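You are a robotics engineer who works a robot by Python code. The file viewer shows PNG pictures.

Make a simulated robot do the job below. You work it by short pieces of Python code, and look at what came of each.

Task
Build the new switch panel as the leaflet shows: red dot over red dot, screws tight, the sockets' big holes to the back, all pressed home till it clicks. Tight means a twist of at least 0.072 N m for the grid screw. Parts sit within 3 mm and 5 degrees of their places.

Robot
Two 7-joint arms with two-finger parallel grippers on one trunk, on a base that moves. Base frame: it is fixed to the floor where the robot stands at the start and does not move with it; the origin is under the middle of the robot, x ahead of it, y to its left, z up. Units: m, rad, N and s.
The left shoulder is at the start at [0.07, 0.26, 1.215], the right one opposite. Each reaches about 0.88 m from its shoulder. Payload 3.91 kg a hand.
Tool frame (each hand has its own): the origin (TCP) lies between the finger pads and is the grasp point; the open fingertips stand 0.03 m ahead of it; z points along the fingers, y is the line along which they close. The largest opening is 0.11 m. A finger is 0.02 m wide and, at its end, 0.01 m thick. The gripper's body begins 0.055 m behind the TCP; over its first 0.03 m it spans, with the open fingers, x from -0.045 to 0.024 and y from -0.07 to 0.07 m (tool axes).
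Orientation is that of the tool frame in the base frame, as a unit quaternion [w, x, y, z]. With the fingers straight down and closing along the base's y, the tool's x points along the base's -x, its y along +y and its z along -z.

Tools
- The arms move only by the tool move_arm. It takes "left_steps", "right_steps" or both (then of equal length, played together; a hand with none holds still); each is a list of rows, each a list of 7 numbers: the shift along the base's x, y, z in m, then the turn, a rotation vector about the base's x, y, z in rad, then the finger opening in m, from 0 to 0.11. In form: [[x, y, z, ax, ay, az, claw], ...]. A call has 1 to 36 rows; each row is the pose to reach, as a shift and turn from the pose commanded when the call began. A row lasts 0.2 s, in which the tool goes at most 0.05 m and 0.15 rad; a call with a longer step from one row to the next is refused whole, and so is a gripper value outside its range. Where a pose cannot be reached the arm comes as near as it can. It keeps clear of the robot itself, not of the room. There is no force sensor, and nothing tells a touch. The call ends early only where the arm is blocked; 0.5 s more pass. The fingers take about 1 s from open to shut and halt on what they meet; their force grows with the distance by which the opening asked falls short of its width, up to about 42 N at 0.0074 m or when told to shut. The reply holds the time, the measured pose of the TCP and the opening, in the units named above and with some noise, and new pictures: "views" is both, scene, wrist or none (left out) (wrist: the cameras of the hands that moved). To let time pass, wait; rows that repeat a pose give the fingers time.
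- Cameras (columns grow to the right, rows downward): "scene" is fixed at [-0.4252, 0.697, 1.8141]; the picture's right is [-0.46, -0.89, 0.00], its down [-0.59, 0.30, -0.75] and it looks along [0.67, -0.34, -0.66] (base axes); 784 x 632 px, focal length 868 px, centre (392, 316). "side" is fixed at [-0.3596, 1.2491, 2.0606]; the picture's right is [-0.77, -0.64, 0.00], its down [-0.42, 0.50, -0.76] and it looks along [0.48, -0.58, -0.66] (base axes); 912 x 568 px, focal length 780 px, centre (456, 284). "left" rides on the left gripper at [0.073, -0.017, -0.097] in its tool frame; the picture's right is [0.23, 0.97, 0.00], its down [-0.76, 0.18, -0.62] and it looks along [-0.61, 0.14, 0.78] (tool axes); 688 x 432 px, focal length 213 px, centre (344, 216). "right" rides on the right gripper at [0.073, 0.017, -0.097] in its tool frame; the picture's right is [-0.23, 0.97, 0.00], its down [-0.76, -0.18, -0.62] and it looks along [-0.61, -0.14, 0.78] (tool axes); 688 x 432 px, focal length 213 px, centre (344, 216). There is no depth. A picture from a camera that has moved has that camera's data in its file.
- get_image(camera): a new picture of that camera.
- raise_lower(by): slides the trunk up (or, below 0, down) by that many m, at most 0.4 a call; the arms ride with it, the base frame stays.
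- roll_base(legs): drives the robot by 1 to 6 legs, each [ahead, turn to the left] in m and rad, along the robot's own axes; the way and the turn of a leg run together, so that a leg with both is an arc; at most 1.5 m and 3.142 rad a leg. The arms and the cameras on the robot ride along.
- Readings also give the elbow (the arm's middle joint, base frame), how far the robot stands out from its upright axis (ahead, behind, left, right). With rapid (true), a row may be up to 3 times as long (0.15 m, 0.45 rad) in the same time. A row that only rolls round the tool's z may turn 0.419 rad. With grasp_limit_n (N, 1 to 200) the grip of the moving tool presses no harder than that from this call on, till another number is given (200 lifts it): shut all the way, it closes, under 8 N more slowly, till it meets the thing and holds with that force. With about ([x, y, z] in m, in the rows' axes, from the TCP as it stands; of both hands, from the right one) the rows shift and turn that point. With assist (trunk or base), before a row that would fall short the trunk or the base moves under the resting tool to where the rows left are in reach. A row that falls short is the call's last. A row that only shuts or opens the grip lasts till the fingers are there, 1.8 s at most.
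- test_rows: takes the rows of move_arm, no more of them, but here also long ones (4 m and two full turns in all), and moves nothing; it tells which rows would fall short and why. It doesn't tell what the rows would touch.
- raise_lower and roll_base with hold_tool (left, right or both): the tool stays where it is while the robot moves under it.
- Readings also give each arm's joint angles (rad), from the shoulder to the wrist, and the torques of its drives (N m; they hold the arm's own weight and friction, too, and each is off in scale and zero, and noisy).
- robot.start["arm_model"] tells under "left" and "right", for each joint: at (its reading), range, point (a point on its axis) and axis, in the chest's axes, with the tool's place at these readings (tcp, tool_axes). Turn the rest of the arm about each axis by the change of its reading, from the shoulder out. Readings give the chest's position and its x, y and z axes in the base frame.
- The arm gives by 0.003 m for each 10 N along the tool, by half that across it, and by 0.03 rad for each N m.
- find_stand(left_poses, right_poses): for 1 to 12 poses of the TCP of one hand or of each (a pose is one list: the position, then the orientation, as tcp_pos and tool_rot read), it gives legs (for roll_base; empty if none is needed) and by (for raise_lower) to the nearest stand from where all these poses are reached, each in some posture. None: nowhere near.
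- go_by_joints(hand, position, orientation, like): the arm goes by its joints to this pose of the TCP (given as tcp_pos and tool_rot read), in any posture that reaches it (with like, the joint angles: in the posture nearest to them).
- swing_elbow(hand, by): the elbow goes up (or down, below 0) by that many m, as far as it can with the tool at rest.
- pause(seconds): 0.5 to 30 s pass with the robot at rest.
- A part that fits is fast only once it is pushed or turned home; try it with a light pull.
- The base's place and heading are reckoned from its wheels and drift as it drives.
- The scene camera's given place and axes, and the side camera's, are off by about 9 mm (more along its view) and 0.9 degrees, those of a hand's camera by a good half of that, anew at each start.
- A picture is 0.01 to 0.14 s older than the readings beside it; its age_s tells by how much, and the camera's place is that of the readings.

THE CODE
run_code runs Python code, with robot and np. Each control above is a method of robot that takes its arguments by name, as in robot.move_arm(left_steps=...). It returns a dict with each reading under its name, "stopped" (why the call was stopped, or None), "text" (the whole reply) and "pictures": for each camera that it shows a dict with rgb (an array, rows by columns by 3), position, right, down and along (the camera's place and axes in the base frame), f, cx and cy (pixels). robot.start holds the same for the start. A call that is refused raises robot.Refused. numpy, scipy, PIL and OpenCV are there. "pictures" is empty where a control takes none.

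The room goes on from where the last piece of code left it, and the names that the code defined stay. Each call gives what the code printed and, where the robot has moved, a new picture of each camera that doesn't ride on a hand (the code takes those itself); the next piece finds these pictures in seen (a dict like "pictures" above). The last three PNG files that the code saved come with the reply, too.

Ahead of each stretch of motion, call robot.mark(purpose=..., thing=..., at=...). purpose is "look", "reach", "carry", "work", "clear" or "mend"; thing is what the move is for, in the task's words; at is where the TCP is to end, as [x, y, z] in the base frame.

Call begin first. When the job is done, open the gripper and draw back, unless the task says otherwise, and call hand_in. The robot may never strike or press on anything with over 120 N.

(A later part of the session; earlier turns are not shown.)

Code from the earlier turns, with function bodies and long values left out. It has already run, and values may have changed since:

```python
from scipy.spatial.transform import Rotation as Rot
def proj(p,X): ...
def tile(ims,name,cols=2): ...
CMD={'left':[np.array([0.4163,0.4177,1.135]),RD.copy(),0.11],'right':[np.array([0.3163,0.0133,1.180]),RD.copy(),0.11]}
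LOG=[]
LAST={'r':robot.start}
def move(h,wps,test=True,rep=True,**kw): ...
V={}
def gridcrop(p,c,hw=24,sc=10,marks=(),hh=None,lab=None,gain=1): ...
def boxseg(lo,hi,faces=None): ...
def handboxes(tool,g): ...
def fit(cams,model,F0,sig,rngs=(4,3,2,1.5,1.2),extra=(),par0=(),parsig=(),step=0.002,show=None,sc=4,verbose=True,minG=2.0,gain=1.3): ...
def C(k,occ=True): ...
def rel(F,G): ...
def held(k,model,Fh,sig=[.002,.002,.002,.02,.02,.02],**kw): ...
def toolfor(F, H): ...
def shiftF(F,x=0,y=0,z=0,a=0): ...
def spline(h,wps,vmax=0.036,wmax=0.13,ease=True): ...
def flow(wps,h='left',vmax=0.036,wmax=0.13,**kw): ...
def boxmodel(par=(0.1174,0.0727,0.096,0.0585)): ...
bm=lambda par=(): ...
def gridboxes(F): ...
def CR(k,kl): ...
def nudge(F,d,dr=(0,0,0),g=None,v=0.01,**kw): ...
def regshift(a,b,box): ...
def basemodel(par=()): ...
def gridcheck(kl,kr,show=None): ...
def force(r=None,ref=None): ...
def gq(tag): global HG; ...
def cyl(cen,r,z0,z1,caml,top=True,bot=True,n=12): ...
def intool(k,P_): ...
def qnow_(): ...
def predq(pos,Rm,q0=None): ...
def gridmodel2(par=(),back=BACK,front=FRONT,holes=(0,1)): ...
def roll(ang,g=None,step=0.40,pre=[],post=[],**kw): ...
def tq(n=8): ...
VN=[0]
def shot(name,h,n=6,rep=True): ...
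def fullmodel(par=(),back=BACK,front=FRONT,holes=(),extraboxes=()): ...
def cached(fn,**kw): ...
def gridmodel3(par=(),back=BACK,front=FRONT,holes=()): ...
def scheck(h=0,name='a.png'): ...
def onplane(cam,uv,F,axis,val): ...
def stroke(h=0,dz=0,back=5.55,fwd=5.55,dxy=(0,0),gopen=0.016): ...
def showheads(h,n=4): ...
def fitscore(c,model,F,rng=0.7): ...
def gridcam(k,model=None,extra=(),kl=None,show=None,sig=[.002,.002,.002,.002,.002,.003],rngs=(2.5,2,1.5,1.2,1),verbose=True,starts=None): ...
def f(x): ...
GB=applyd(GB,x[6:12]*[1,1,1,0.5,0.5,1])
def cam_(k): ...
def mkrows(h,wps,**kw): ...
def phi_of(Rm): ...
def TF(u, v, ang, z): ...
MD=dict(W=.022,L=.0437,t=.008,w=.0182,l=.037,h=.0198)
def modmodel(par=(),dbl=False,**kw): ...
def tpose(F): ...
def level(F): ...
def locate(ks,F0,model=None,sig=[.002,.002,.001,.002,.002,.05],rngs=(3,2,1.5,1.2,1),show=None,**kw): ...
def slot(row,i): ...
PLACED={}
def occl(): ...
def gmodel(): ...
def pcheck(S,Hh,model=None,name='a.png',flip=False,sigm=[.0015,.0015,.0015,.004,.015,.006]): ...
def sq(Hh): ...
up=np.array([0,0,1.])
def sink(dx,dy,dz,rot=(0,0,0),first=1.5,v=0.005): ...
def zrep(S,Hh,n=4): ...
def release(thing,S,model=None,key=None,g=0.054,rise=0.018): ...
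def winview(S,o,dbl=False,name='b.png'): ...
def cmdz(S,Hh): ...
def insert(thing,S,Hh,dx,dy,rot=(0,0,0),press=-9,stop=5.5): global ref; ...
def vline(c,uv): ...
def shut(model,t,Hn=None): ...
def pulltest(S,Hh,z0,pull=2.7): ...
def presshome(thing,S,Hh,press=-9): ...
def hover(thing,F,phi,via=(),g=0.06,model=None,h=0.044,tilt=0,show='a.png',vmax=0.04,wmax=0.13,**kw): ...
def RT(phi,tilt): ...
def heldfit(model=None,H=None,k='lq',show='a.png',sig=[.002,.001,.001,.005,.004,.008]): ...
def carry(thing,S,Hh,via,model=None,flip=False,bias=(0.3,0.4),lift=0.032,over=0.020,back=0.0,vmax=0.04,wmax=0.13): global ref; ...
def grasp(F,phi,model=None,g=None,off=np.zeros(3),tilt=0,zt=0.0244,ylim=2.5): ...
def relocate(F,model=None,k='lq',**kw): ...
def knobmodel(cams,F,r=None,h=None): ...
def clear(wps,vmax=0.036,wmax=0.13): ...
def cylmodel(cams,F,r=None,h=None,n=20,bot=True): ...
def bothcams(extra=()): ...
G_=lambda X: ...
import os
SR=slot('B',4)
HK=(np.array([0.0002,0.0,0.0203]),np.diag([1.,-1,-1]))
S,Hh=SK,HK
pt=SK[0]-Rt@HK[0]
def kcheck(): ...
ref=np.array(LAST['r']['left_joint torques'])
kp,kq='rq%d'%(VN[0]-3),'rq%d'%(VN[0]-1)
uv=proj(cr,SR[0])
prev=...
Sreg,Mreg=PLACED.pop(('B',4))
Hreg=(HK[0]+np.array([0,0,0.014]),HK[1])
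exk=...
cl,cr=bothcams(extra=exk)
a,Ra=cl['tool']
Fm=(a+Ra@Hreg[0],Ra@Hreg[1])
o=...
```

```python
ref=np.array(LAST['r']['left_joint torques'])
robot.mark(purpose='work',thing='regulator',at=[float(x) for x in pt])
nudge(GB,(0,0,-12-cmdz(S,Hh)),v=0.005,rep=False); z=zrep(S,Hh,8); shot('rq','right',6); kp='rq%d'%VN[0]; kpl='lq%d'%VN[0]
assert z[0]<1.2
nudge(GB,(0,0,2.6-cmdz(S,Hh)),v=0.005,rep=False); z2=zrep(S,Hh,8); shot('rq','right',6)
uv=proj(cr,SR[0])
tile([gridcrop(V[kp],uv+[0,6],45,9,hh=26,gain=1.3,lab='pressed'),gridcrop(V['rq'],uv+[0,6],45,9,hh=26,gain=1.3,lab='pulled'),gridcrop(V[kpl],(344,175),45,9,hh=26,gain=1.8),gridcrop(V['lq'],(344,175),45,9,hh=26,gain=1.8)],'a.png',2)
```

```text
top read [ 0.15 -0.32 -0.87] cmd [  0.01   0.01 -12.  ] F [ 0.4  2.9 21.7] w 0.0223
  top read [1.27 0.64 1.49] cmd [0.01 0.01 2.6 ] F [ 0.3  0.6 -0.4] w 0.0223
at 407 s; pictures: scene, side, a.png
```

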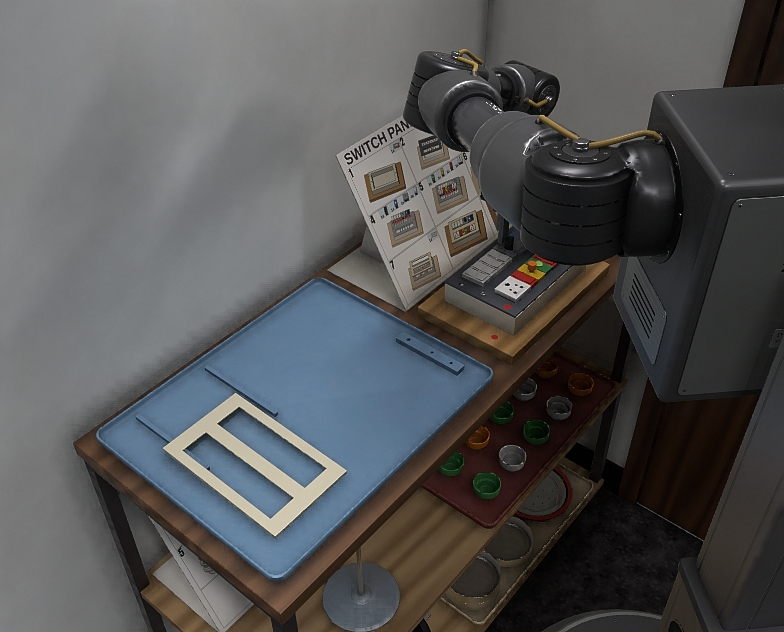

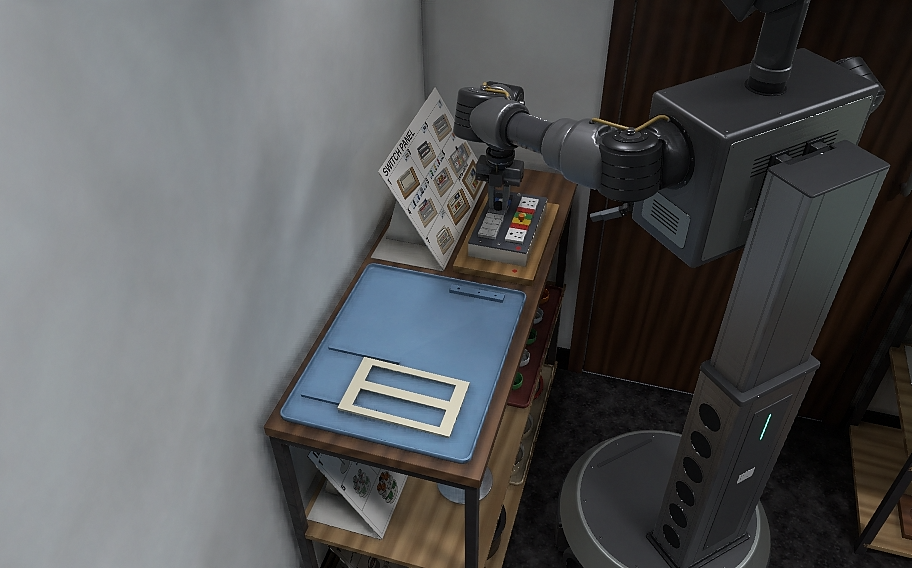

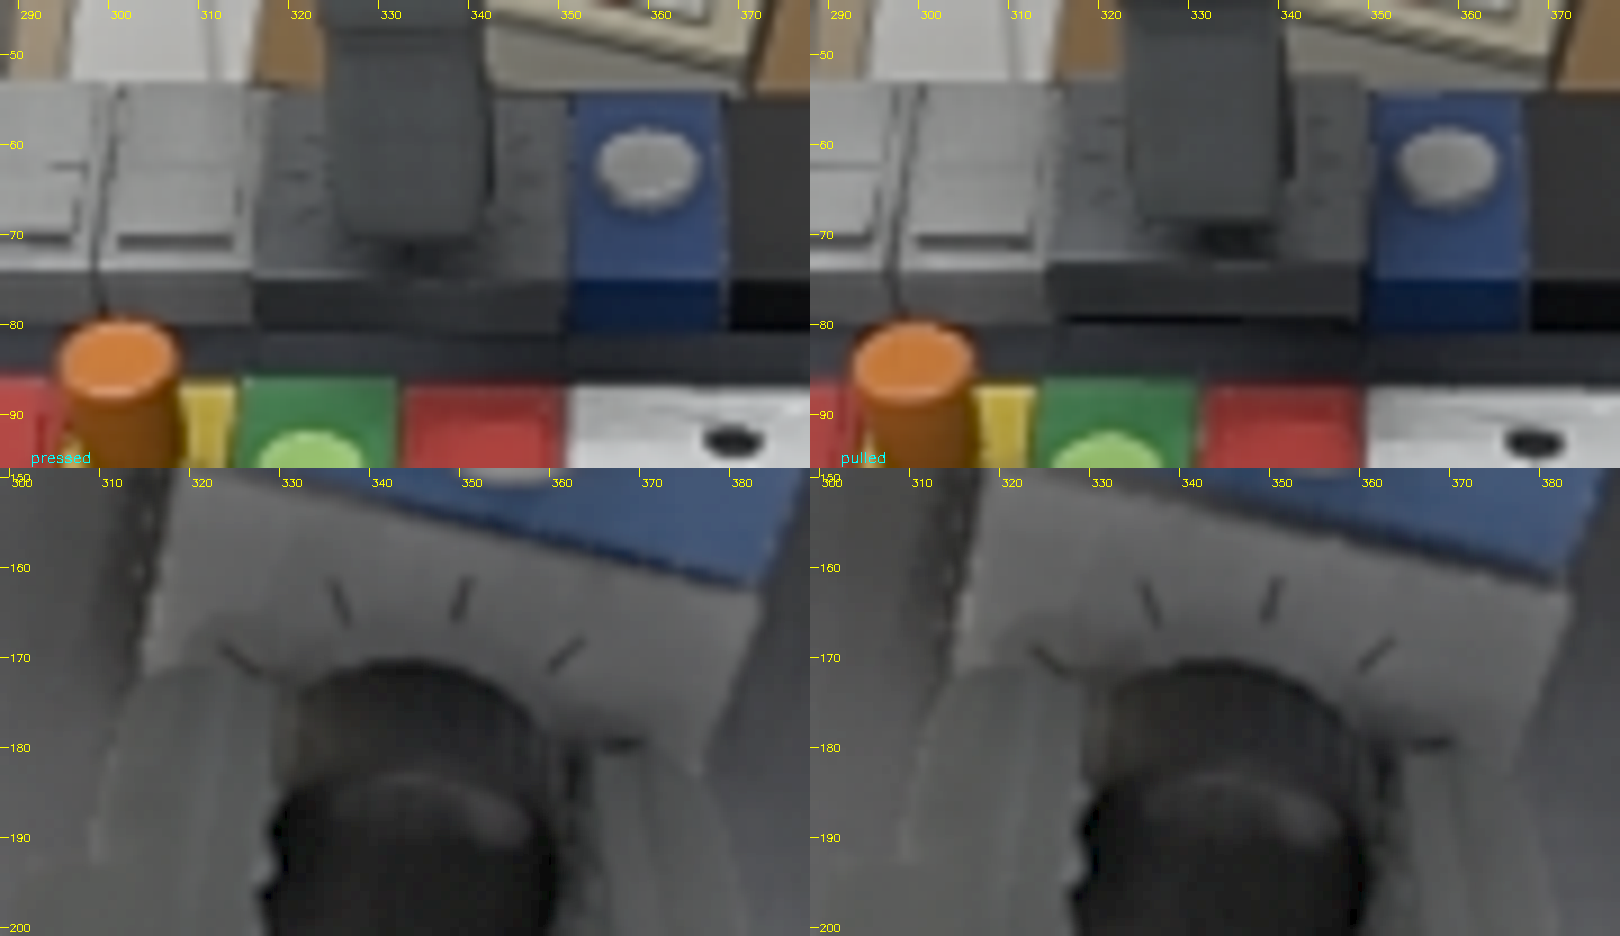

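```python
print([k for k in V['lq'].keys()])
tq=[np.array(rr['left_joint torques']) for h,cm,rr in LOG]
last=None
for n in range(1,VN[0]+1):
    p=V.get('lq%d'%n)
    if p is None or 'tq' not in p: continue
    i=[j for j,t in enumerate(tq) if np.allclose(t,p['tq'])]
    if not i: continue
    i=i[-1]; h,cm,rr=LOG[i]
    if i<96: continue
    g_=GB[1].T@(cm[0]-GB[0])*1e3; rd=GB[1].T@(p['tp'][0]-GB[0])*1e3
    if abs(g_[0])<100 and abs(g_[1])<50 and g_[2]<62:
        if last is None or i-last[0]>2: r0=p['tq']; print()
        print(n,i,np.round(g_,1),'read-cmd',np.round(rd-g_,1),'z',round(rd[2],1),'F',force(rr,r0),'rot',np.round(GB[1].T@Rot.from_matrix(p['tp'][1]@cm[1].T).as_rotvec()*1e3,0))
        last=(i,)
```

```text
['position', 'right', 'down', 'along', 'f', 'cx', 'cy', 'age_s', 'rgb', 'cmd', 'meas', 'q', 'grip', 'cam', 'name', 'tp', 'tq']

24 96 [-80.   33.9  56. ] read-cmd [0.6 0.5 0.5] z 56.5 F [0. 0. 0.] rot [ 3. -3.  2.]
25 97 [-79.9  35.   44. ] read-cmd [0.  0.4 1.3] z 45.3 F [-1.3  1.   1.9] rot [1. 1. 3.]
26 98 [-79.9  34.6  34.3] read-cmd [-0.4  0.2  2.6] z 36.9 F [-2.3  3.1  9.7] rot [3. 2. 3.]
27 99 [-79.9  34.6  30.3] read-cmd [-0.5 -0.3  3.9] z 34.2 F [-2.   4.8  9.3] rot [4. 4. 3.]
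28 100 [-79.9  34.6  26.3] read-cmd [-0.2 -0.8  6.2] z 32.5 F [-1.1  3.9 13.8] rot [ 1. -0.  3.]
29 101 [-79.9  34.6  22.3] read-cmd [-0.2 -0.8 10.1] z 32.4 F [-0.8  5.6 23. ] rot [ 2. -1.  3.]
30 101 [-79.9  34.6  22.3] read-cmd [-0.2 -0.8 10.1] z 32.4 F [-0.8  5.6 23. ] rot [ 2. -1.  3.]
31 102 [-79.9  34.3  35.8] read-cmd [-0.1 -0.4 -3.3] z 32.5 F [ 0.1  1.4 -7.7] rot [0. 1. 3.]

35 107 [-57.7  34.3  54.8] read-cmd [ 0.2  0.4 -0.3] z 54.5 F [0. 0. 0.] rot [ 1. -5. -1.]
36 108 [-57.8  34.3  37.1] read-cmd [-0.1 -0.4  0.8] z 37.8 F [0.2 2.6 4. ] rot [1. 1. 2.]
37 109 [-57.8  34.3  22.6] read-cmd [-0.5 -0.1  9.1] z 31.7 F [ 1.2  4.4 16.2] rot [ 4. -0.  0.]
38 110 [-57.8  34.3  34.4] read-cmd [-0.6  0.1 -3.3] z 31.1 F [-0.1 -0.3 -6.4] rot [-1. -1. -0.]

42 115 [-33.7  34.3  53.5] read-cmd [ 0.7  1.2 -0.5] z 53.0 F [0. 0. 0.] rot [1. 2. 2.]
43 116 [-33.7  34.1  35.8] read-cmd [0.6 0.2 2.2] z 38.0 F [-0.7  1.1  5.4] rot [-0.  0. -3.]
44 117 [-33.7  34.1  21.3] read-cmd [ 0.6  0.3 10.4] z 31.7 F [-1.4  2.3 19.4] rot [ 0.  0. -4.]
45 118 [-33.7  34.1  34.1] read-cmd [ 0.2  0.6 -2.6] z 31.5 F [-0.5 -0.2 -5.5] rot [-3.  2. -3.]

49 123 [-13.5  34.3  55.5] read-cmd [-0.3  0.8  0.1] z 55.7 F [0. 0. 0.] rot [-2. -1.  5.]
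50 124 [-13.5  34.9  37.8] read-cmd [-0.5  0.7  1. ] z 38.9 F [-2.2  2.4  3.4] rot [-4.  0.  1.]
51 125 [-13.5  34.9  23.3] read-cmd [-0.9 -0.3  8.7] z 32.0 F [-2.7  4.3 16.2] rot [ 3. -1.  2.]
52 126 [-13.5  34.9  34.8] read-cmd [-0.4  0.4 -3. ] z 31.8 F [-3.7  1.4 -3.8] rot [-2.  5.  4.]

56 131 [24.3 34.8 54.7] read-cmd [ 1.3  1.2 -1.1] z 53.6 F [0. 0. 0.] rot [-0. -1. -2.]
57 132 [23.8 33.8 52.2] read-cmd [0.6 1.7 0. ] z 52.2 F [0.1 0.7 1.8] rot [ 1. -2. -0.]
58 133 [23.3 33.5 47.2] read-cmd [0.9 1.7 0.8] z 48.0 F [-0.3  0.7  1.5] rot [ 1. -2. -1.]
59 134 [23.6 34.  37. ] read-cmd [-0.2 -0.1 -0.3] z 36.7 F [-1.2  0.5  2.2] rot [-2. -1. -1.]
60 135 [23.6 34.  21.5] read-cmd [-0.2  0.4 10.2] z 31.7 F [-2.8  3.5 19.4] rot [-2.  1. -1.]
61 136 [23.6 34.  34.4] read-cmd [-0.1  0.4 -2.6] z 31.7 F [-3.1  2.7 -2.2] rot [-3.  2. -1.]

65 141 [55.6 34.3 56.3] read-cmd [-1.2  1.1  0.5] z 56.8 F [0. 0. 0.] rot [2. 2. 3.]
66 142 [56.4 34.3 38.6] read-cmd [-0.5  0.8  1.4] z 40.1 F [-0.2  0.2  2.5] rot [3. 2. 3.]
67 143 [56.4 34.3 24.1] read-cmd [0.8 1.1 8.3] z 32.4 F [-0.3  1.6 17. ] rot [2. 1. 1.]
68 144 [56.4 34.3 35.3] read-cmd [ 0.8  1.1 -2.8] z 32.5 F [ 1.2 -1.5 -4.8] rot [1. 2. 2.]

72 149 [80.2 34.5 56.2] read-cmd [ 0.6 -0.1  0.2] z 56.5 F [0. 0. 0.] rot [ 2. -3. -4.]
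73 150 [80.1 34.6 38.5] read-cmd [-1.  -0.1  2.1] z 40.7 F [ 1.2 -2.3  1.8] rot [ 3. -6. -2.]
74 151 [80.1 34.6 24. ] read-cmd [-0.5  0.7  9.3] z 33.3 F [-1.5 -0.5 17.3] rot [ 0. -5. -1.]
75 152 [80.1 34.6 35.9] read-cmd [ 0.5  0.7 -2.6] z 33.3 F [-1.4 -2.4 -3. ] rot [-1. -4. -3.]

79 157 [-70.4 -33.4  57. ] read-cmd [-0.1  1.2  1.2] z 58.2 F [0. 0. 0.] rot [-2. -0. -2.]
80 158 [-70.9 -33.8  39.3] read-cmd [-0.1  0.6  0.4] z 39.7 F [-0.2  0.8  0.1] rot [-1.  0. -2.]
81 159 [-70.9 -33.8  23.8] read-cmd [-0.9  0.9 11.5] z 35.3 F [-0.9  3.5 22.1] rot [ 0. -3. -3.]
82 160 [-70.9 -33.8  37.6] read-cmd [-0.1  1.4  0.8] z 38.4 F [-0.6  0.9 -0.7] rot [-3.  0. -3.]
83 160 [-70.9 -33.8  37.6] read-cmd [-0.1  1.4  0.8] z 38.4 F [-0.6  0.9 -0.7] rot [-3.  0. -3.]
84 161 [-70.8 -33.8  57.3] read-cmd [0.1 0.1 0.9] z 58.2 F [ 0.2 -0.5 -0.2] rot [-1. -1. -4.]
85 162 [-70.9 -33.7  39.3] read-cmd [-0.1  0.4  0.2] z 39.5 F [-1.1  1.4  1.4] rot [-2.  1. -3.]
86 163 [-70.9 -33.7  21.8] read-cmd [ 0.1  0.3 12.5] z 34.3 F [-1.   4.1 25.8] rot [ 0. -2. -2.]
87 164 [-70.9 -33.7  36.8] read-cmd [ 0.2  0.3 -2.5] z 34.3 F [-1.3 -0.8 -5.2] rot [-1. -1. -2.]

91 169 [-35.2 -33.5  56.6] read-cmd [-1.2  0.8  1.3] z 57.9 F [0. 0. 0.] rot [-1.  4. -2.]
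92 170 [-34.8 -33.5  38.9] read-cmd [-0.7 -0.1  1.6] z 40.5 F [-0.4  1.2  3.3] rot [-1.  5. -4.]
93 171 [-34.8 -33.5  23.4] read-cmd [-0.3 -0.5  9.6] z 33.0 F [-1.4  4.2 22.2] rot [ 1.  3. -1.]
94 172 [-34.8 -33.5  35.8] read-cmd [-1.   0.2 -2.4] z 33.4 F [-0.4 -0.4 -6.3] rot [ 0.  4. -2.]

98 177 [-11.  -33.5  56. ] read-cmd [-0.7 -0.2 -0.1] z 55.8 F [0. 0. 0.] rot [ 0.  1. -4.]
99 178 [-11.5 -33.5  38.3] read-cmd [-0.2  0.1  2.4] z 40.7 F [-0.1  1.8  6.2] rot [-0.  2. -3.]
100 179 [-11.5 -33.5  22.8] read-cmd [-0.7 -0.5  9.6] z 32.3 F [ 0.2  4.  20.6] rot [ 3.  1. -2.]
101 180 [-11.5 -33.5  35.2] read-cmd [-0.4  0.4 -2.8] z 32.4 F [-0.8  0.6 -3.8] rot [-0.  3. -2.]

105 185 [ 11.6 -33.5  56.6] read-cmd [-0.1 -0.7  1.6] z 58.2 F [0. 0. 0.] rot [2. 1. 5.]
106 186 [ 11.9 -33.5  38.9] read-cmd [-1.4  1.1  1.1] z 40.0 F [-1.4  0.1  5.3] rot [2. 1. 4.]
107 187 [ 11.9 -33.5  23.4] read-cmd [-0.2 -0.2  9.8] z 33.2 F [-0.4  2.9 21.1] rot [1. 0. 4.]
108 188 [ 11.9 -33.5  36. ] read-cmd [-0.   0.8 -2.9] z 33.1 F [-1.3 -0.7 -7.5] rot [1. 2. 4.]

112 193 [ 33.6 -33.5  55.3] read-cmd [-0.5  1.2 -0.6] z 54.7 F [0. 0. 0.] rot [ 2. -6. -1.]
113 194 [ 33.5 -34.4  46.3] read-cmd [-0.5  0.8  0.1] z 46.4 F [0.5 0.4 1.5] rot [-4.  0.  1.]
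114 195 [ 33.6 -33.9  37.6] read-cmd [0.1 0.8 1.8] z 39.4 F [0.1 0.7 2.8] rot [-4.  2. -1.]
115 196 [ 33.6 -33.9  22.1] read-cmd [-0.4  0.7 10. ] z 32.1 F [ 0.8  2.9 19.7] rot [1. 3. 1.]
116 197 [ 33.6 -33.9  34.8] read-cmd [-0.9  0.2 -3.1] z 31.7 F [-0.4  0.7 -3.6] rot [-1.  4. -0.]

120 202 [ 68.3 -33.6  55.9] read-cmd [-0.6  0.8 -1.1] z 54.8 F [0. 0. 0.] rot [2. 1. 1.]
121 203 [ 69.8 -34.5  53.4] read-cmd [-0.8 -0.4  1.3] z 54.7 F [0.3 0.1 0.4] rot [ 2. -1.  1.]
122 204 [ 69.8 -34.2  38.2] read-cmd [-0.4  0.7  1.5] z 39.7 F [-0.2  0.2  0.6] rot [1. 0. 3.]
123 205 [ 69.8 -34.2  21.7] read-cmd [-0.6  1.1 12.3] z 34.0 F [-0.8  3.1 23.7] rot [ 2. -1.  5.]
124 206 [ 69.8 -34.2  36.3] read-cmd [-0.5  1.1 -2.3] z 34.0 F [-1.6  0.2 -5.2] rot [1. 0. 4.]

130 213 [-12.9 -34.3  51.3] read-cmd [-0.3  1.2  1.2] z 52.5 F [0. 0. 0.] rot [ 3. -1.  0.]
131 214 [-12.6 -34.3  34.3] read-cmd [0.2 1.4 6. ] z 40.3 F [ 0.3  2.2 11.8] rot [ 7. -1.  1.]
132 215 [-12.6 -34.3  30.8] read-cmd [0.3 1.3 9.3] z 40.1 F [ 0.8  4.  18.3] rot [ 9. -3.  1.]
133 216 [-12.6 -34.3  43.3] read-cmd [ 0.6  1.3 -2.7] z 40.7 F [ 2.3 -0.2 -6.6] rot [ 4. -0.  1.]

137 221 [22.6 33.9 56.8] read-cmd [0.5 1.5 0.1] z 56.9 F [0. 0. 0.] rot [ 2. -2.  1.]
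138 222 [22.7 33.9 48.3] read-cmd [-0.2  0.4  0.7] z 49.0 F [ 1.1 -1.   1.9] rot [ 3. -3.  1.]
139 223 [22.8 34.1 33.3] read-cmd [ 0.6 -0.2  9.7] z 43.0 F [-0.5  2.4 21.7] rot [ 3. -3.  3.]
140 223 [22.8 34.1 33.3] read-cmd [ 0.6 -0.2  9.7] z 43.0 F [-0.5  2.4 21.7] rot [ 3. -3.  3.]
141 224 [22.8 34.1 45.8] read-cmd [ 1.  -0.1 -0.3] z 45.5 F [ 1.  -0.4 -0.3] rot [ 4. -3.  1.]
142 224 [22.8 34.1 45.8] read-cmd [ 1.  -0.1 -0.3] z 45.5 F [ 1.  -0.4 -0.3] rot [ 4. -3.  1.]
144 226 [22.6 33.9 47.8] read-cmd [0.5 0.5 0.5] z 48.3 F [ 2.2 -1.1  0.5] rot [ 3. -6.  1.]
145 227 [22.6 33.9 31.3] read-cmd [ 0.  -0.4 11.1] z 42.4 F [ 2.6  1.8 22.2] rot [ 6. -6.  4.]
146 228 [22.6 33.9 45.9] read-cmd [ 1.2  0.6 -1.1] z 44.8 F [ 2.6 -0.4 -0. ] rot [ 4. -4.  1.]
at 407 s; pictures: none, as the robot has not moved
```

```python
def letgo(g,dz):
    p,Rm,g0=CMD['left']; p2=p+GB[1]@np.array([0,0,dz*1e-3])
    move('left',[(p2,Rm,g0),(p2,Rm,g)],rep=False); print('opened to',LAST['r']['left_grip_width'])
HM=(np.array([0,0,0.0244]),np.diag([1.,-1,-1]))
pg,Rg=toolfor(SR,HM)
robot.mark(purpose='mend',thing='regulator',at=[float(x) for x in pg])
letgo(0.055,-0.5-cmdz(S,Hh))
move('left',[(pg-0.0004*up,Rg,0.055,0.006)])
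shot('lq','left',8); shot('rq','right',8)
PLACED[('B',4)]=(Sreg,Mreg)
EXK=[(SR,np.array([-.013,-.013,0]),np.array([.013,.013,.015])),(GB,np.array([-.020,-.042,0]),np.array([-.003,-.026,.028]))]
cl,cr=bothcams(extra=EXK); os.remove('b.png'); os.remove('c.png')
a,Ra=cl['tool']; print('tool',np.round(GB[1].T@(a-SR[0])*1e3,2))
o=fit([cl,cr],Mreg,SR,[.0008,.0008,.0008,.003,.003,.02],rngs=(2,1.5,1.2,1),step=0.001,extra=[(F,lo,hi) for k,(F,m) in PLACED.items() if k!=('B',4) for lo,hi in m()[1]]+EXK,sc=8,gain=1.8,show='a.png')
print('seen',np.round(rel(o['F'],SR),2))
```

```text
opened to 0.0553
left t 408.5 stop None pos [ 0.5863 -0.0512  0.9207] err mm [-1.4 -0.1 -1.5] rot err mrad [0.8 0.7 2.3] grip 0.0553 q [1.4, 0.262, -1.874, 1.119, -1.187, 0.002, -1.478]
lq tool-cmd mm [-0.32 -0.24 -1.13] mrad [0.3 1.1 2.3] meas-cam [-2.1   0.21 -0.69]
lq grid seen at [0.6  1.45 0.45 3.11 1.04 1.21] score 308
rq grid seen at [-0.84 -0.4   0.4   0.97  3.16  1.2 ] score 792
tool [-0.51 -1.77 22.34]
fit d [ 0.27 -0.47  0.98  0.19  1.18 -4.12] sd [0.08 0.07 0.12 2.71 2.65 3.77]  n [(142, 146), (218, 282)] mad [0.23, 0.19]
seen [[ 0.27 -0.47  0.98]
 [ 0.19  1.18 -4.12]]
at 408 s; pictures: scene, side, a.png
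```

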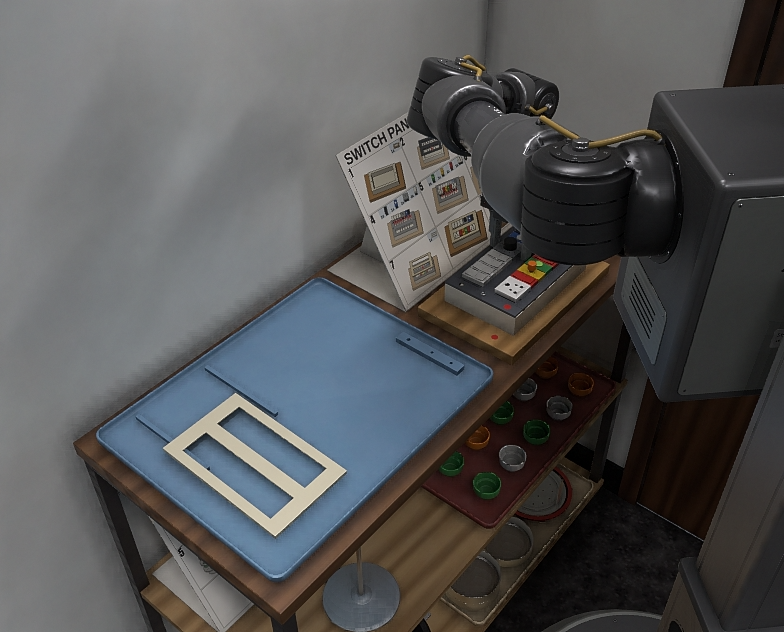

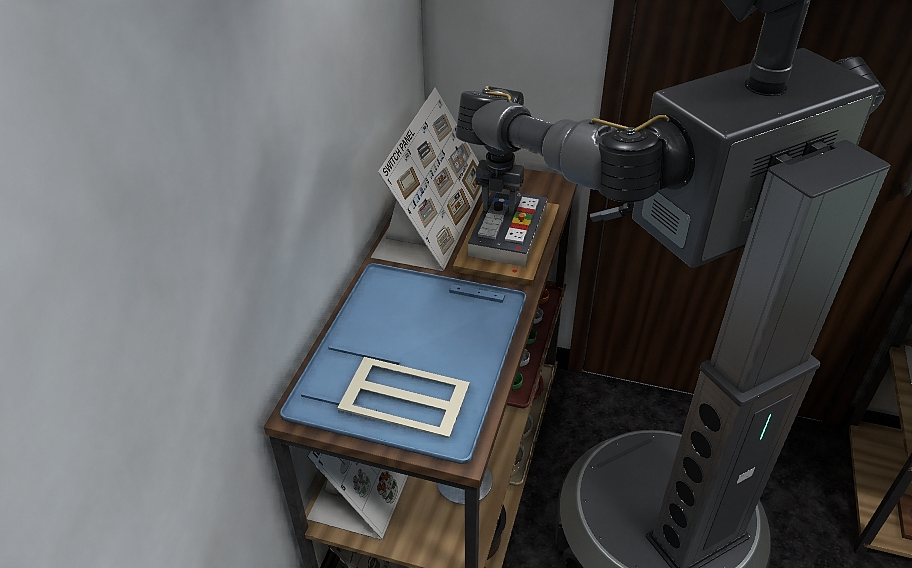

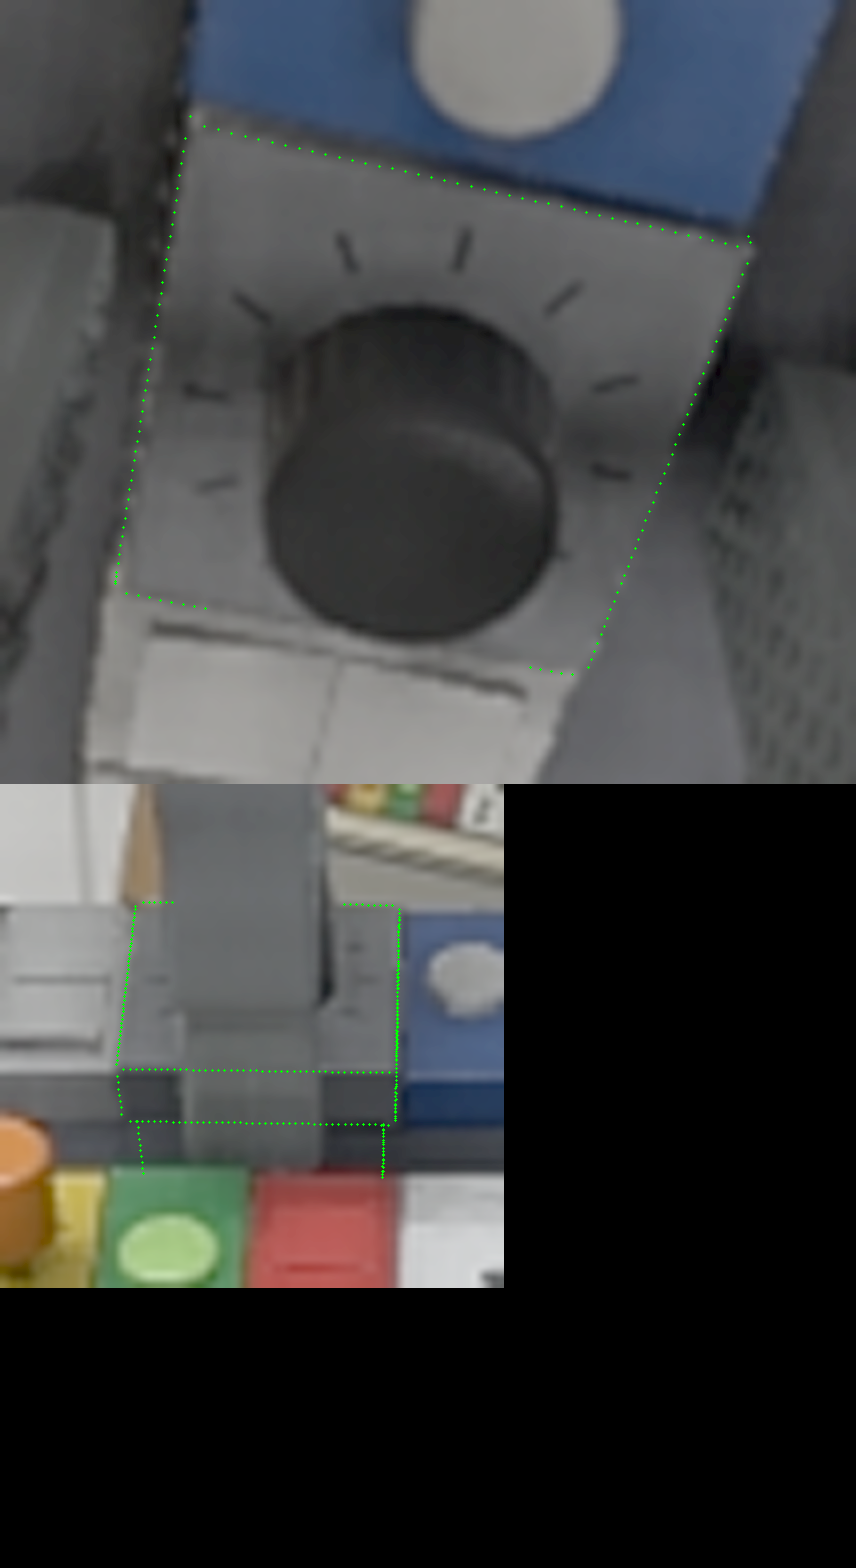

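```python
def survey(n,keys=None,extra=(),show=None,useleft=True):
    gm=gmodel(); ex=[(F,np.array(lo)+.0004,np.array(hi)-.0004) for F,lo,hi in occl()]+list(extra)
    cams=[]
    if useleft:
        cl=gridcam('lq%d'%n,model=gm,extra=ex,rngs=(3,2.5,2,1.5,1.2,1),verbose=False); cams.append(cl)
    cr=gridcam('rq%d'%n,kl='lq%d'%n,model=gm,extra=ex,rngs=(2.5,2,1.5,1.2,1),sig=[.002,.001,.001,.002,.002,.003],verbose=False)
    cr['occ']=cr['occ'][:5]+(handboxes(cl['tool'],V['lq%d'%n]['grip']) if useleft else []); cams.append(cr)
    out={}
    for k in sorted(PLACED):
        if keys and k not in keys: continue
        F,m=PLACED[k]; F=slot(*k); lo,hi=m()[1][0]
        mm=lambda par=(),lo=lo,hi=hi:(boxseg(lo,hi,'top'),[])
        e2=[(F2,np.array(l2)+.0004,np.array(h2)-.0004) for k2,(F2,m2) in PLACED.items() if k2!=k for l2,h2 in m2()[1]]+list(extra)
        try:
            o=fit(cams,mm,F,[.0006,.0006 if useleft else .00005,.001,.002,.002,.01],rngs=(1.5,1.2,1),step=0.001,extra=e2,verbose=False); out[k]=o['x'][:3]*1e3
        except Exception as e: out[k]=np.full(3,np.nan)
    return out
EXF=[EXK[1]]
R_={128:survey(128),129:survey(129),137:survey(137,extra=EXF),147:survey(VN[0],extra=EXK),136:survey(136,extra=EXF,useleft=False)}
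for k in sorted(PLACED): print(k,' | '.join(str(np.round(R_[n][k],2)) for n in R_))
```

```text
('B', 0) [ 0.42 -0.02  0.23] | [0.42 0.07 0.27] | [0.25 0.23 0.2 ] | [0.17 0.26 0.04] | [0.53 0.   0.67]
('B', 1) [ 0.7 -0.   0.1] | [ 0.69 -0.02  0.16] | [ 1.1  -0.25  0.5 ] | [-0.17 -0.26  0.4 ] | [0.19 0.   0.79]
('B', 2) [-0.2   0.11 -0.06] | [-0.22  0.03  0.24] | [-0.43 -0.19  0.26] | [-0.05 -0.28  0.18] | [ 0.04 -0.    0.28]
('B', 3) [0.09 0.42 0.05] | [0.1  0.44 0.13] | [0.43 0.08 0.11] | [0.55 0.21 0.02] | [-0.05  0.    0.32]
('B', 4) [ 0.33  0.04 -0.12] | [ 0.36  0.15 -0.25] | [ 0.01  0.04 -0.11] | [ 0.28 -0.47  0.98] | [-0.32 -0.    0.16]
('B', 5) [-0.44  0.43  0.04] | [-0.47  0.54 -0.34] | [-0.05  0.45  0.07] | [ 0.21 -0.04 -0.44] | [ 0.81 -0.    0.08]
('B', 6) [-0.24  0.45 -0.2 ] | [-0.11  0.09  0.05] | [-0.31  0.15 -0.18] | [-0.08  0.04 -0.13] | [-0.12 -0.   -0.  ]
('F', 0) [0.12 0.69 0.93] | [0.31 0.79 0.85] | [0.17 0.73 0.72] | [0.36 0.9  0.67] | [-0.57 -0.    1.35]
('F', 1) [ 1.13 -0.6   0.4 ] | [-0.55 -0.75  0.73] | [-0.68 -0.23  0.57] | [-0.52  0.08  0.44] | [0.43 0.   0.09]
('F', 2) [ 0.15 -0.06  0.27] | [ 0.19 -0.02  0.27] | [-0.02 -0.1   0.05] | [ 0.36  0.01 -0.01] | [-0.43 -0.   -0.2 ]
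('F', 3) [0.22 0.25 1.07] | [0.22 0.28 0.99] | [-0.28  0.53  0.77] | [0.17 0.68 0.66] | [-0.54  0.    1.21]
('F', 4) [ 0.04 -0.06 -0.13] | [0.01 0.05 0.22] | [0.95 0.02 0.25] | [-0.02  0.13  0.11] | [ 0.57 -0.    0.24]
('F', 5) [0.26 0.04 0.47] | [0.8  0.04 0.43] | [0.35 0.12 0.42] | [0.55 0.08 0.16] | [ 0.16 -0.    0.42]
at 408 s; pictures: none, as the robot has not moved
```

```python
p,Rm,_=CMD['left']; p2=p+GB[1]@np.array([0.4,0.8,2.6])*1e-3
move('left',[(p2,Rm,0.055),(p2,Rm,0.0)])
shot('lq','left',8); shot('rq','right',8)
def seemod(key,Fm,extra,sig=[.0008,.0008,.001,.004,.004,.02],show='a.png'):
    keep=PLACED.pop(key); m=keep[1]
    try:
        exk=[(Fm,np.array(lo)-.001,np.array(hi)+.001) for lo,hi in m()[1]]+list(extra)
        gm=gmodel(); ex=[(F,np.array(lo)+.0004,np.array(hi)-.0004) for F,lo,hi in occl()]+exk
        cl=gridcam('lq',model=gm,extra=ex,rngs=(3,2.5,2,1.5,1.2,1),verbose=False); cr=gridcam('rq',kl='lq',model=gm,extra=ex,rngs=(2.5,2,1.5,1.2,1),sig=[.002,.001,.001,.002,.002,.003],verbose=False)
        cr['occ']=cr['occ'][:5]+handboxes(cl['tool'],V['lq']['grip'])
        o=fit([cl,cr],m,Fm,sig,rngs=(2.5,2,1.5,1.2,1),step=0.001,extra=occl()+list(extra)+[(GB,np.array([-.12,-.075,-.05]),np.array([.12,.075,-.0005]))],sc=7,gain=1.8,verbose=False)
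        if show: tile(o['ims'],show,2)
    finally: PLACED[key]=keep
    a,Ra=cl['tool']; S_=slot(*key); F=o['F']
    print('module',np.round(rel(F,S_),2).tolist(),'tool',np.round(GB[1].T@(a-S_[0])*1e3,2))
    return F,(Ra.T@(F[0]-a),Ra.T@F[1]),cl,cr
F_,Hh,cl,cr=seemod(('B',4),(SR[0]+0.001*up,SR[1]),EXK); print(np.round(Hh[0]*1e3,2)); S=SR; print(cmdz(S,Hh))
```

```text
left t 409.6 stop None pos [ 0.5889 -0.0517  0.9248] err mm [ 0.3 -0.6  0. ] rot err mrad [0.8 0.7 2.3] grip 0.0424 q [1.407, 0.26, -1.873, 1.115, -1.192, 0.007, -1.48]
lq tool-cmd mm [ 0.82 -0.95  0.89] mrad [0.3 2.2 1.1] meas-cam [-0.96  0.75 -1.74]
module [[-0.11, 0.01, 1.14], [0.86, 1.36, 5.71]] tool [ 0.21  0.   26.68]
[-0.29 -0.05 25.54]
1.0557625894627922
at 410 s; pictures: scene, side, a.png
```

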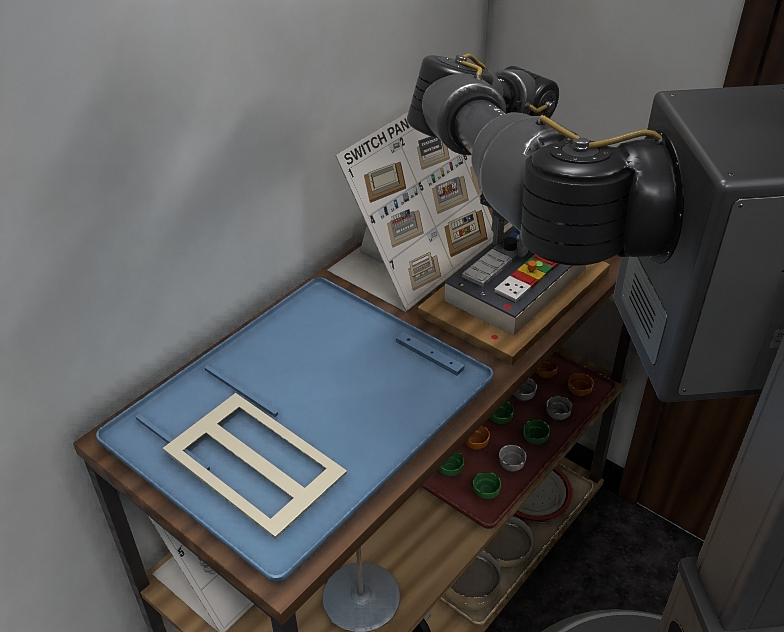

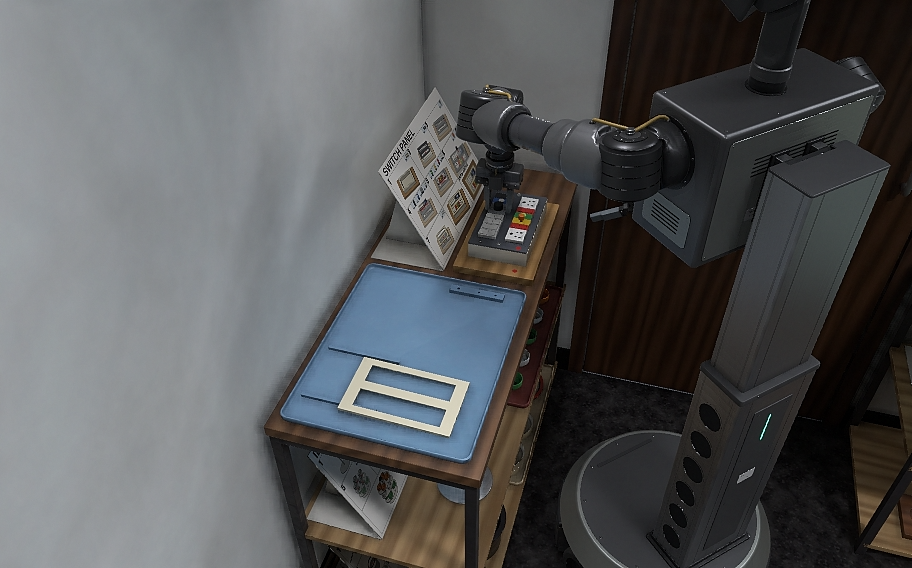

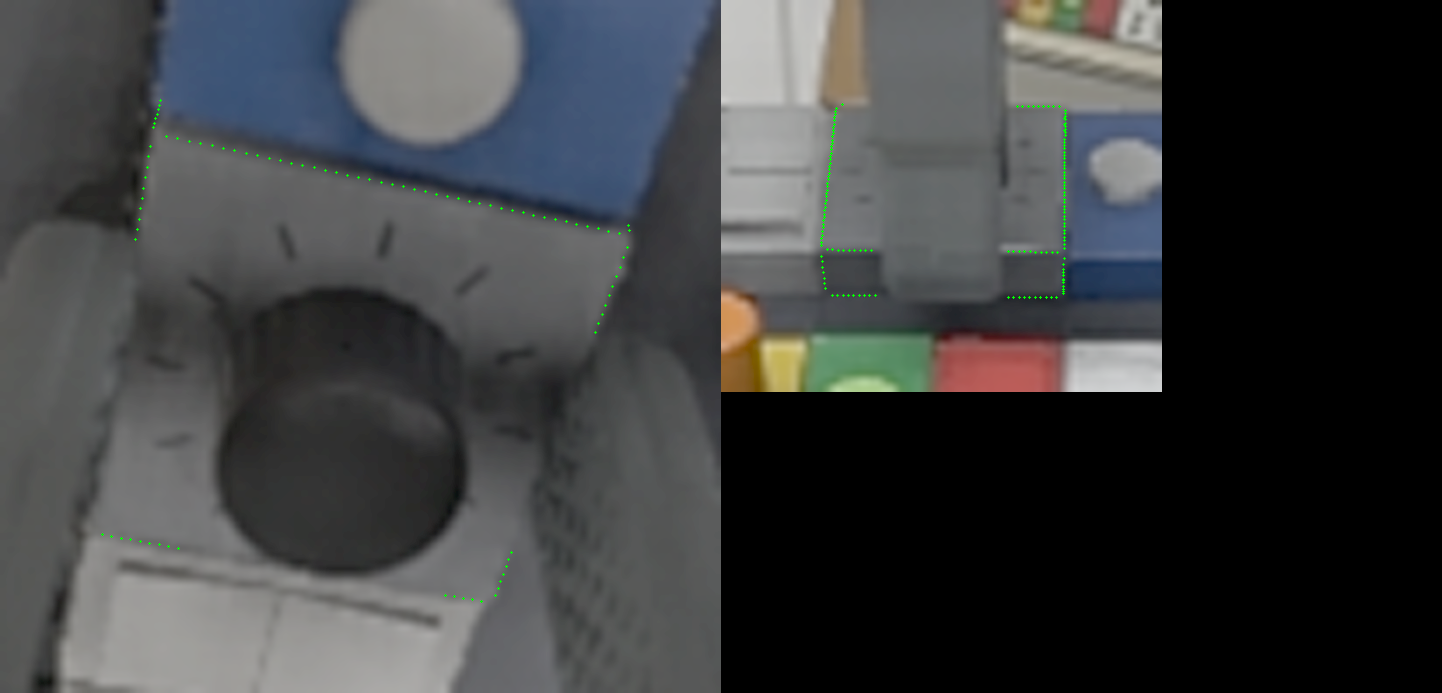

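```python
pg=toolfor((S[0],CMD['left'][1]@Hh[1]),Hh)[0]
robot.mark(purpose='mend',thing='regulator',at=[float(x) for x in pg])
nudge(GB,(0,0,25-cmdz(S,Hh)),v=0.012,rep=False); shot('lq','left',8); shot('rq','right',6)
a,Ra=C('lq')['tool']; Fm=(a+Ra@Hh[0],Ra@Hh[1]); ek=lambda Fm:[(Fm,EXK[0][1],EXK[0][2]),EXK[1]]
F_,H2,cl,cr=seemod(('B',4),Fm,ek(Fm),sig=[.001,.001,.001,.006,.006,.01]); print(np.round(H2[0]*1e3,2))
d=rel(F_,S)[0]; assert abs(d[0])<1.0 and abs(d[1])<1.0
sink(-0.5*d[0],-0.5*d[1],cmdz(S,Hh)-4.0,v=0.007); z=zrep(S,Hh,6); ref=np.array(LAST['r']['left_joint torques'])
assert z[0]-z[1]<3
robot.mark(purpose='work',thing='regulator',at=[float(x) for x in pg])
nudge(GB,(0,0,-11-cmdz(S,Hh)),v=0.005,rep=False); z=zrep(S,Hh,8); shot('rq','right',6); kp='rq%d'%VN[0]; kpl='lq%d'%VN[0]
F_,H2,cl,cr=seemod(('B',4),S,EXK); print(np.round(H2[0]*1e3,2))
```

```text
lq tool-cmd mm [-0.34 -0.38  1.12] mrad [-0.4 -0.2  2.6] meas-cam [-0.41  0.98 -1.09]
module [[-0.16, -0.32, 25.57], [3.15, -3.5, -0.86]] tool [-0.12 -0.44 50.89]
[-0.08 -0.14 25.32]
left t 411.7 stop None pos [ 0.5884 -0.0527  0.9275] err mm [-0.3 -1.6 -0.2] rot err mrad [0.8 0.7 2.3] grip 0.0424 q [1.41, 0.264, -1.869, 1.121, -1.199, 0.007, -1.478]
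  top read [0.7  0.77 4.08] cmd [0.19 1.01 4.  ] F [-3.1  1.2  0.6] w 0.0424
  top read [ 0.39  1.47 -0.55] cmd [  0.19   1.01 -11.  ] F [-0.8  1.7 21.8] w 0.0424
module [[-0.02, 0.15, -0.33], [0.9, -1.38, 3.48]] tool [ 0.53  0.14 25.52]
[-0.54 -0.05 25.85]
at 413 s; pictures: scene, side, a.png
```

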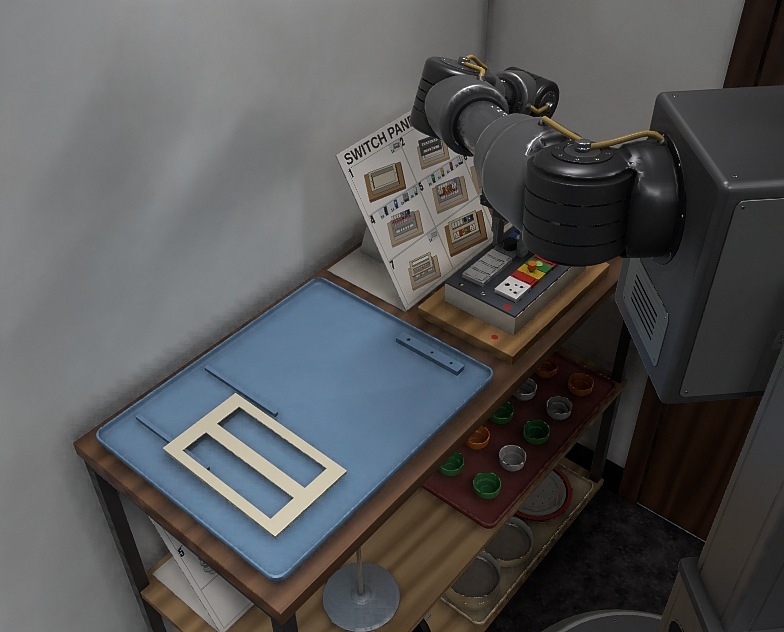

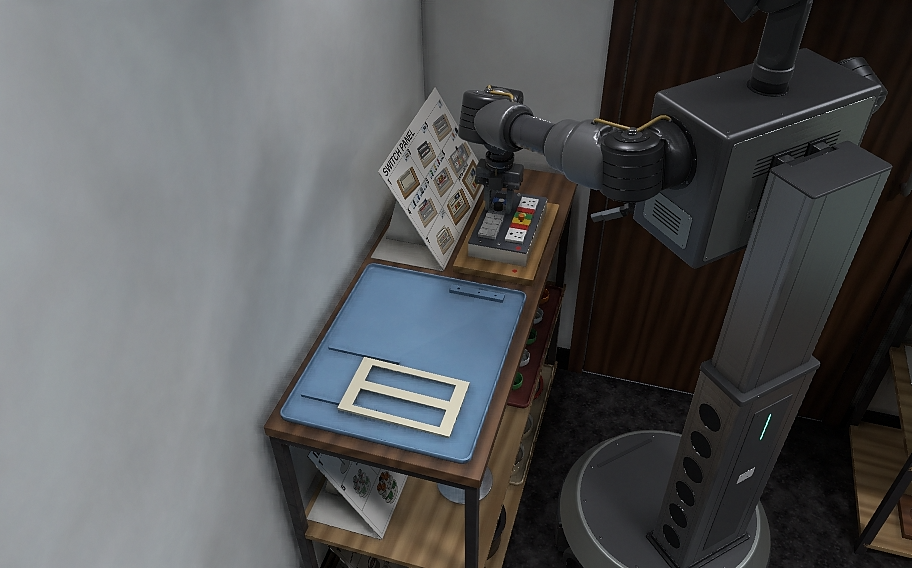

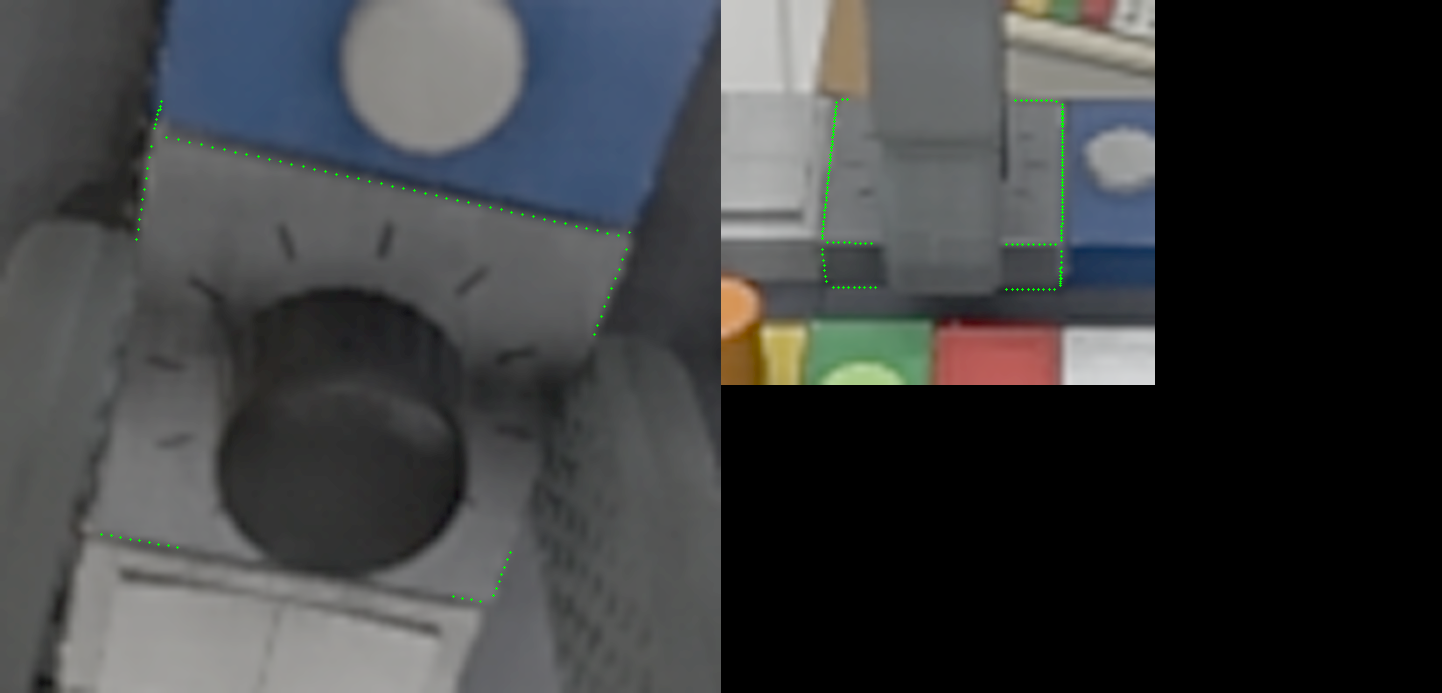

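```python
nudge(GB,(0,0,1.5-cmdz(S,Hh)),v=0.005,rep=False); z2=zrep(S,Hh,8); shot('rq','right',6)
F_,H2,cl,cr=seemod(('B',4),S,EXK); print(np.round(H2[0]*1e3,2))
```

```text
top read [ 0.39  1.44 -0.58] cmd [0.19 1.01 1.5 ] F [-0.2 -2.5 -4.3] w 0.0424
module [[-0.06, 0.22, -0.31], [0.11, 0.14, 2.34]] tool [ 0.49  0.2  25.52]
[-0.55 -0.1  25.83]
at 414 s; pictures: scene, side, a.png
```

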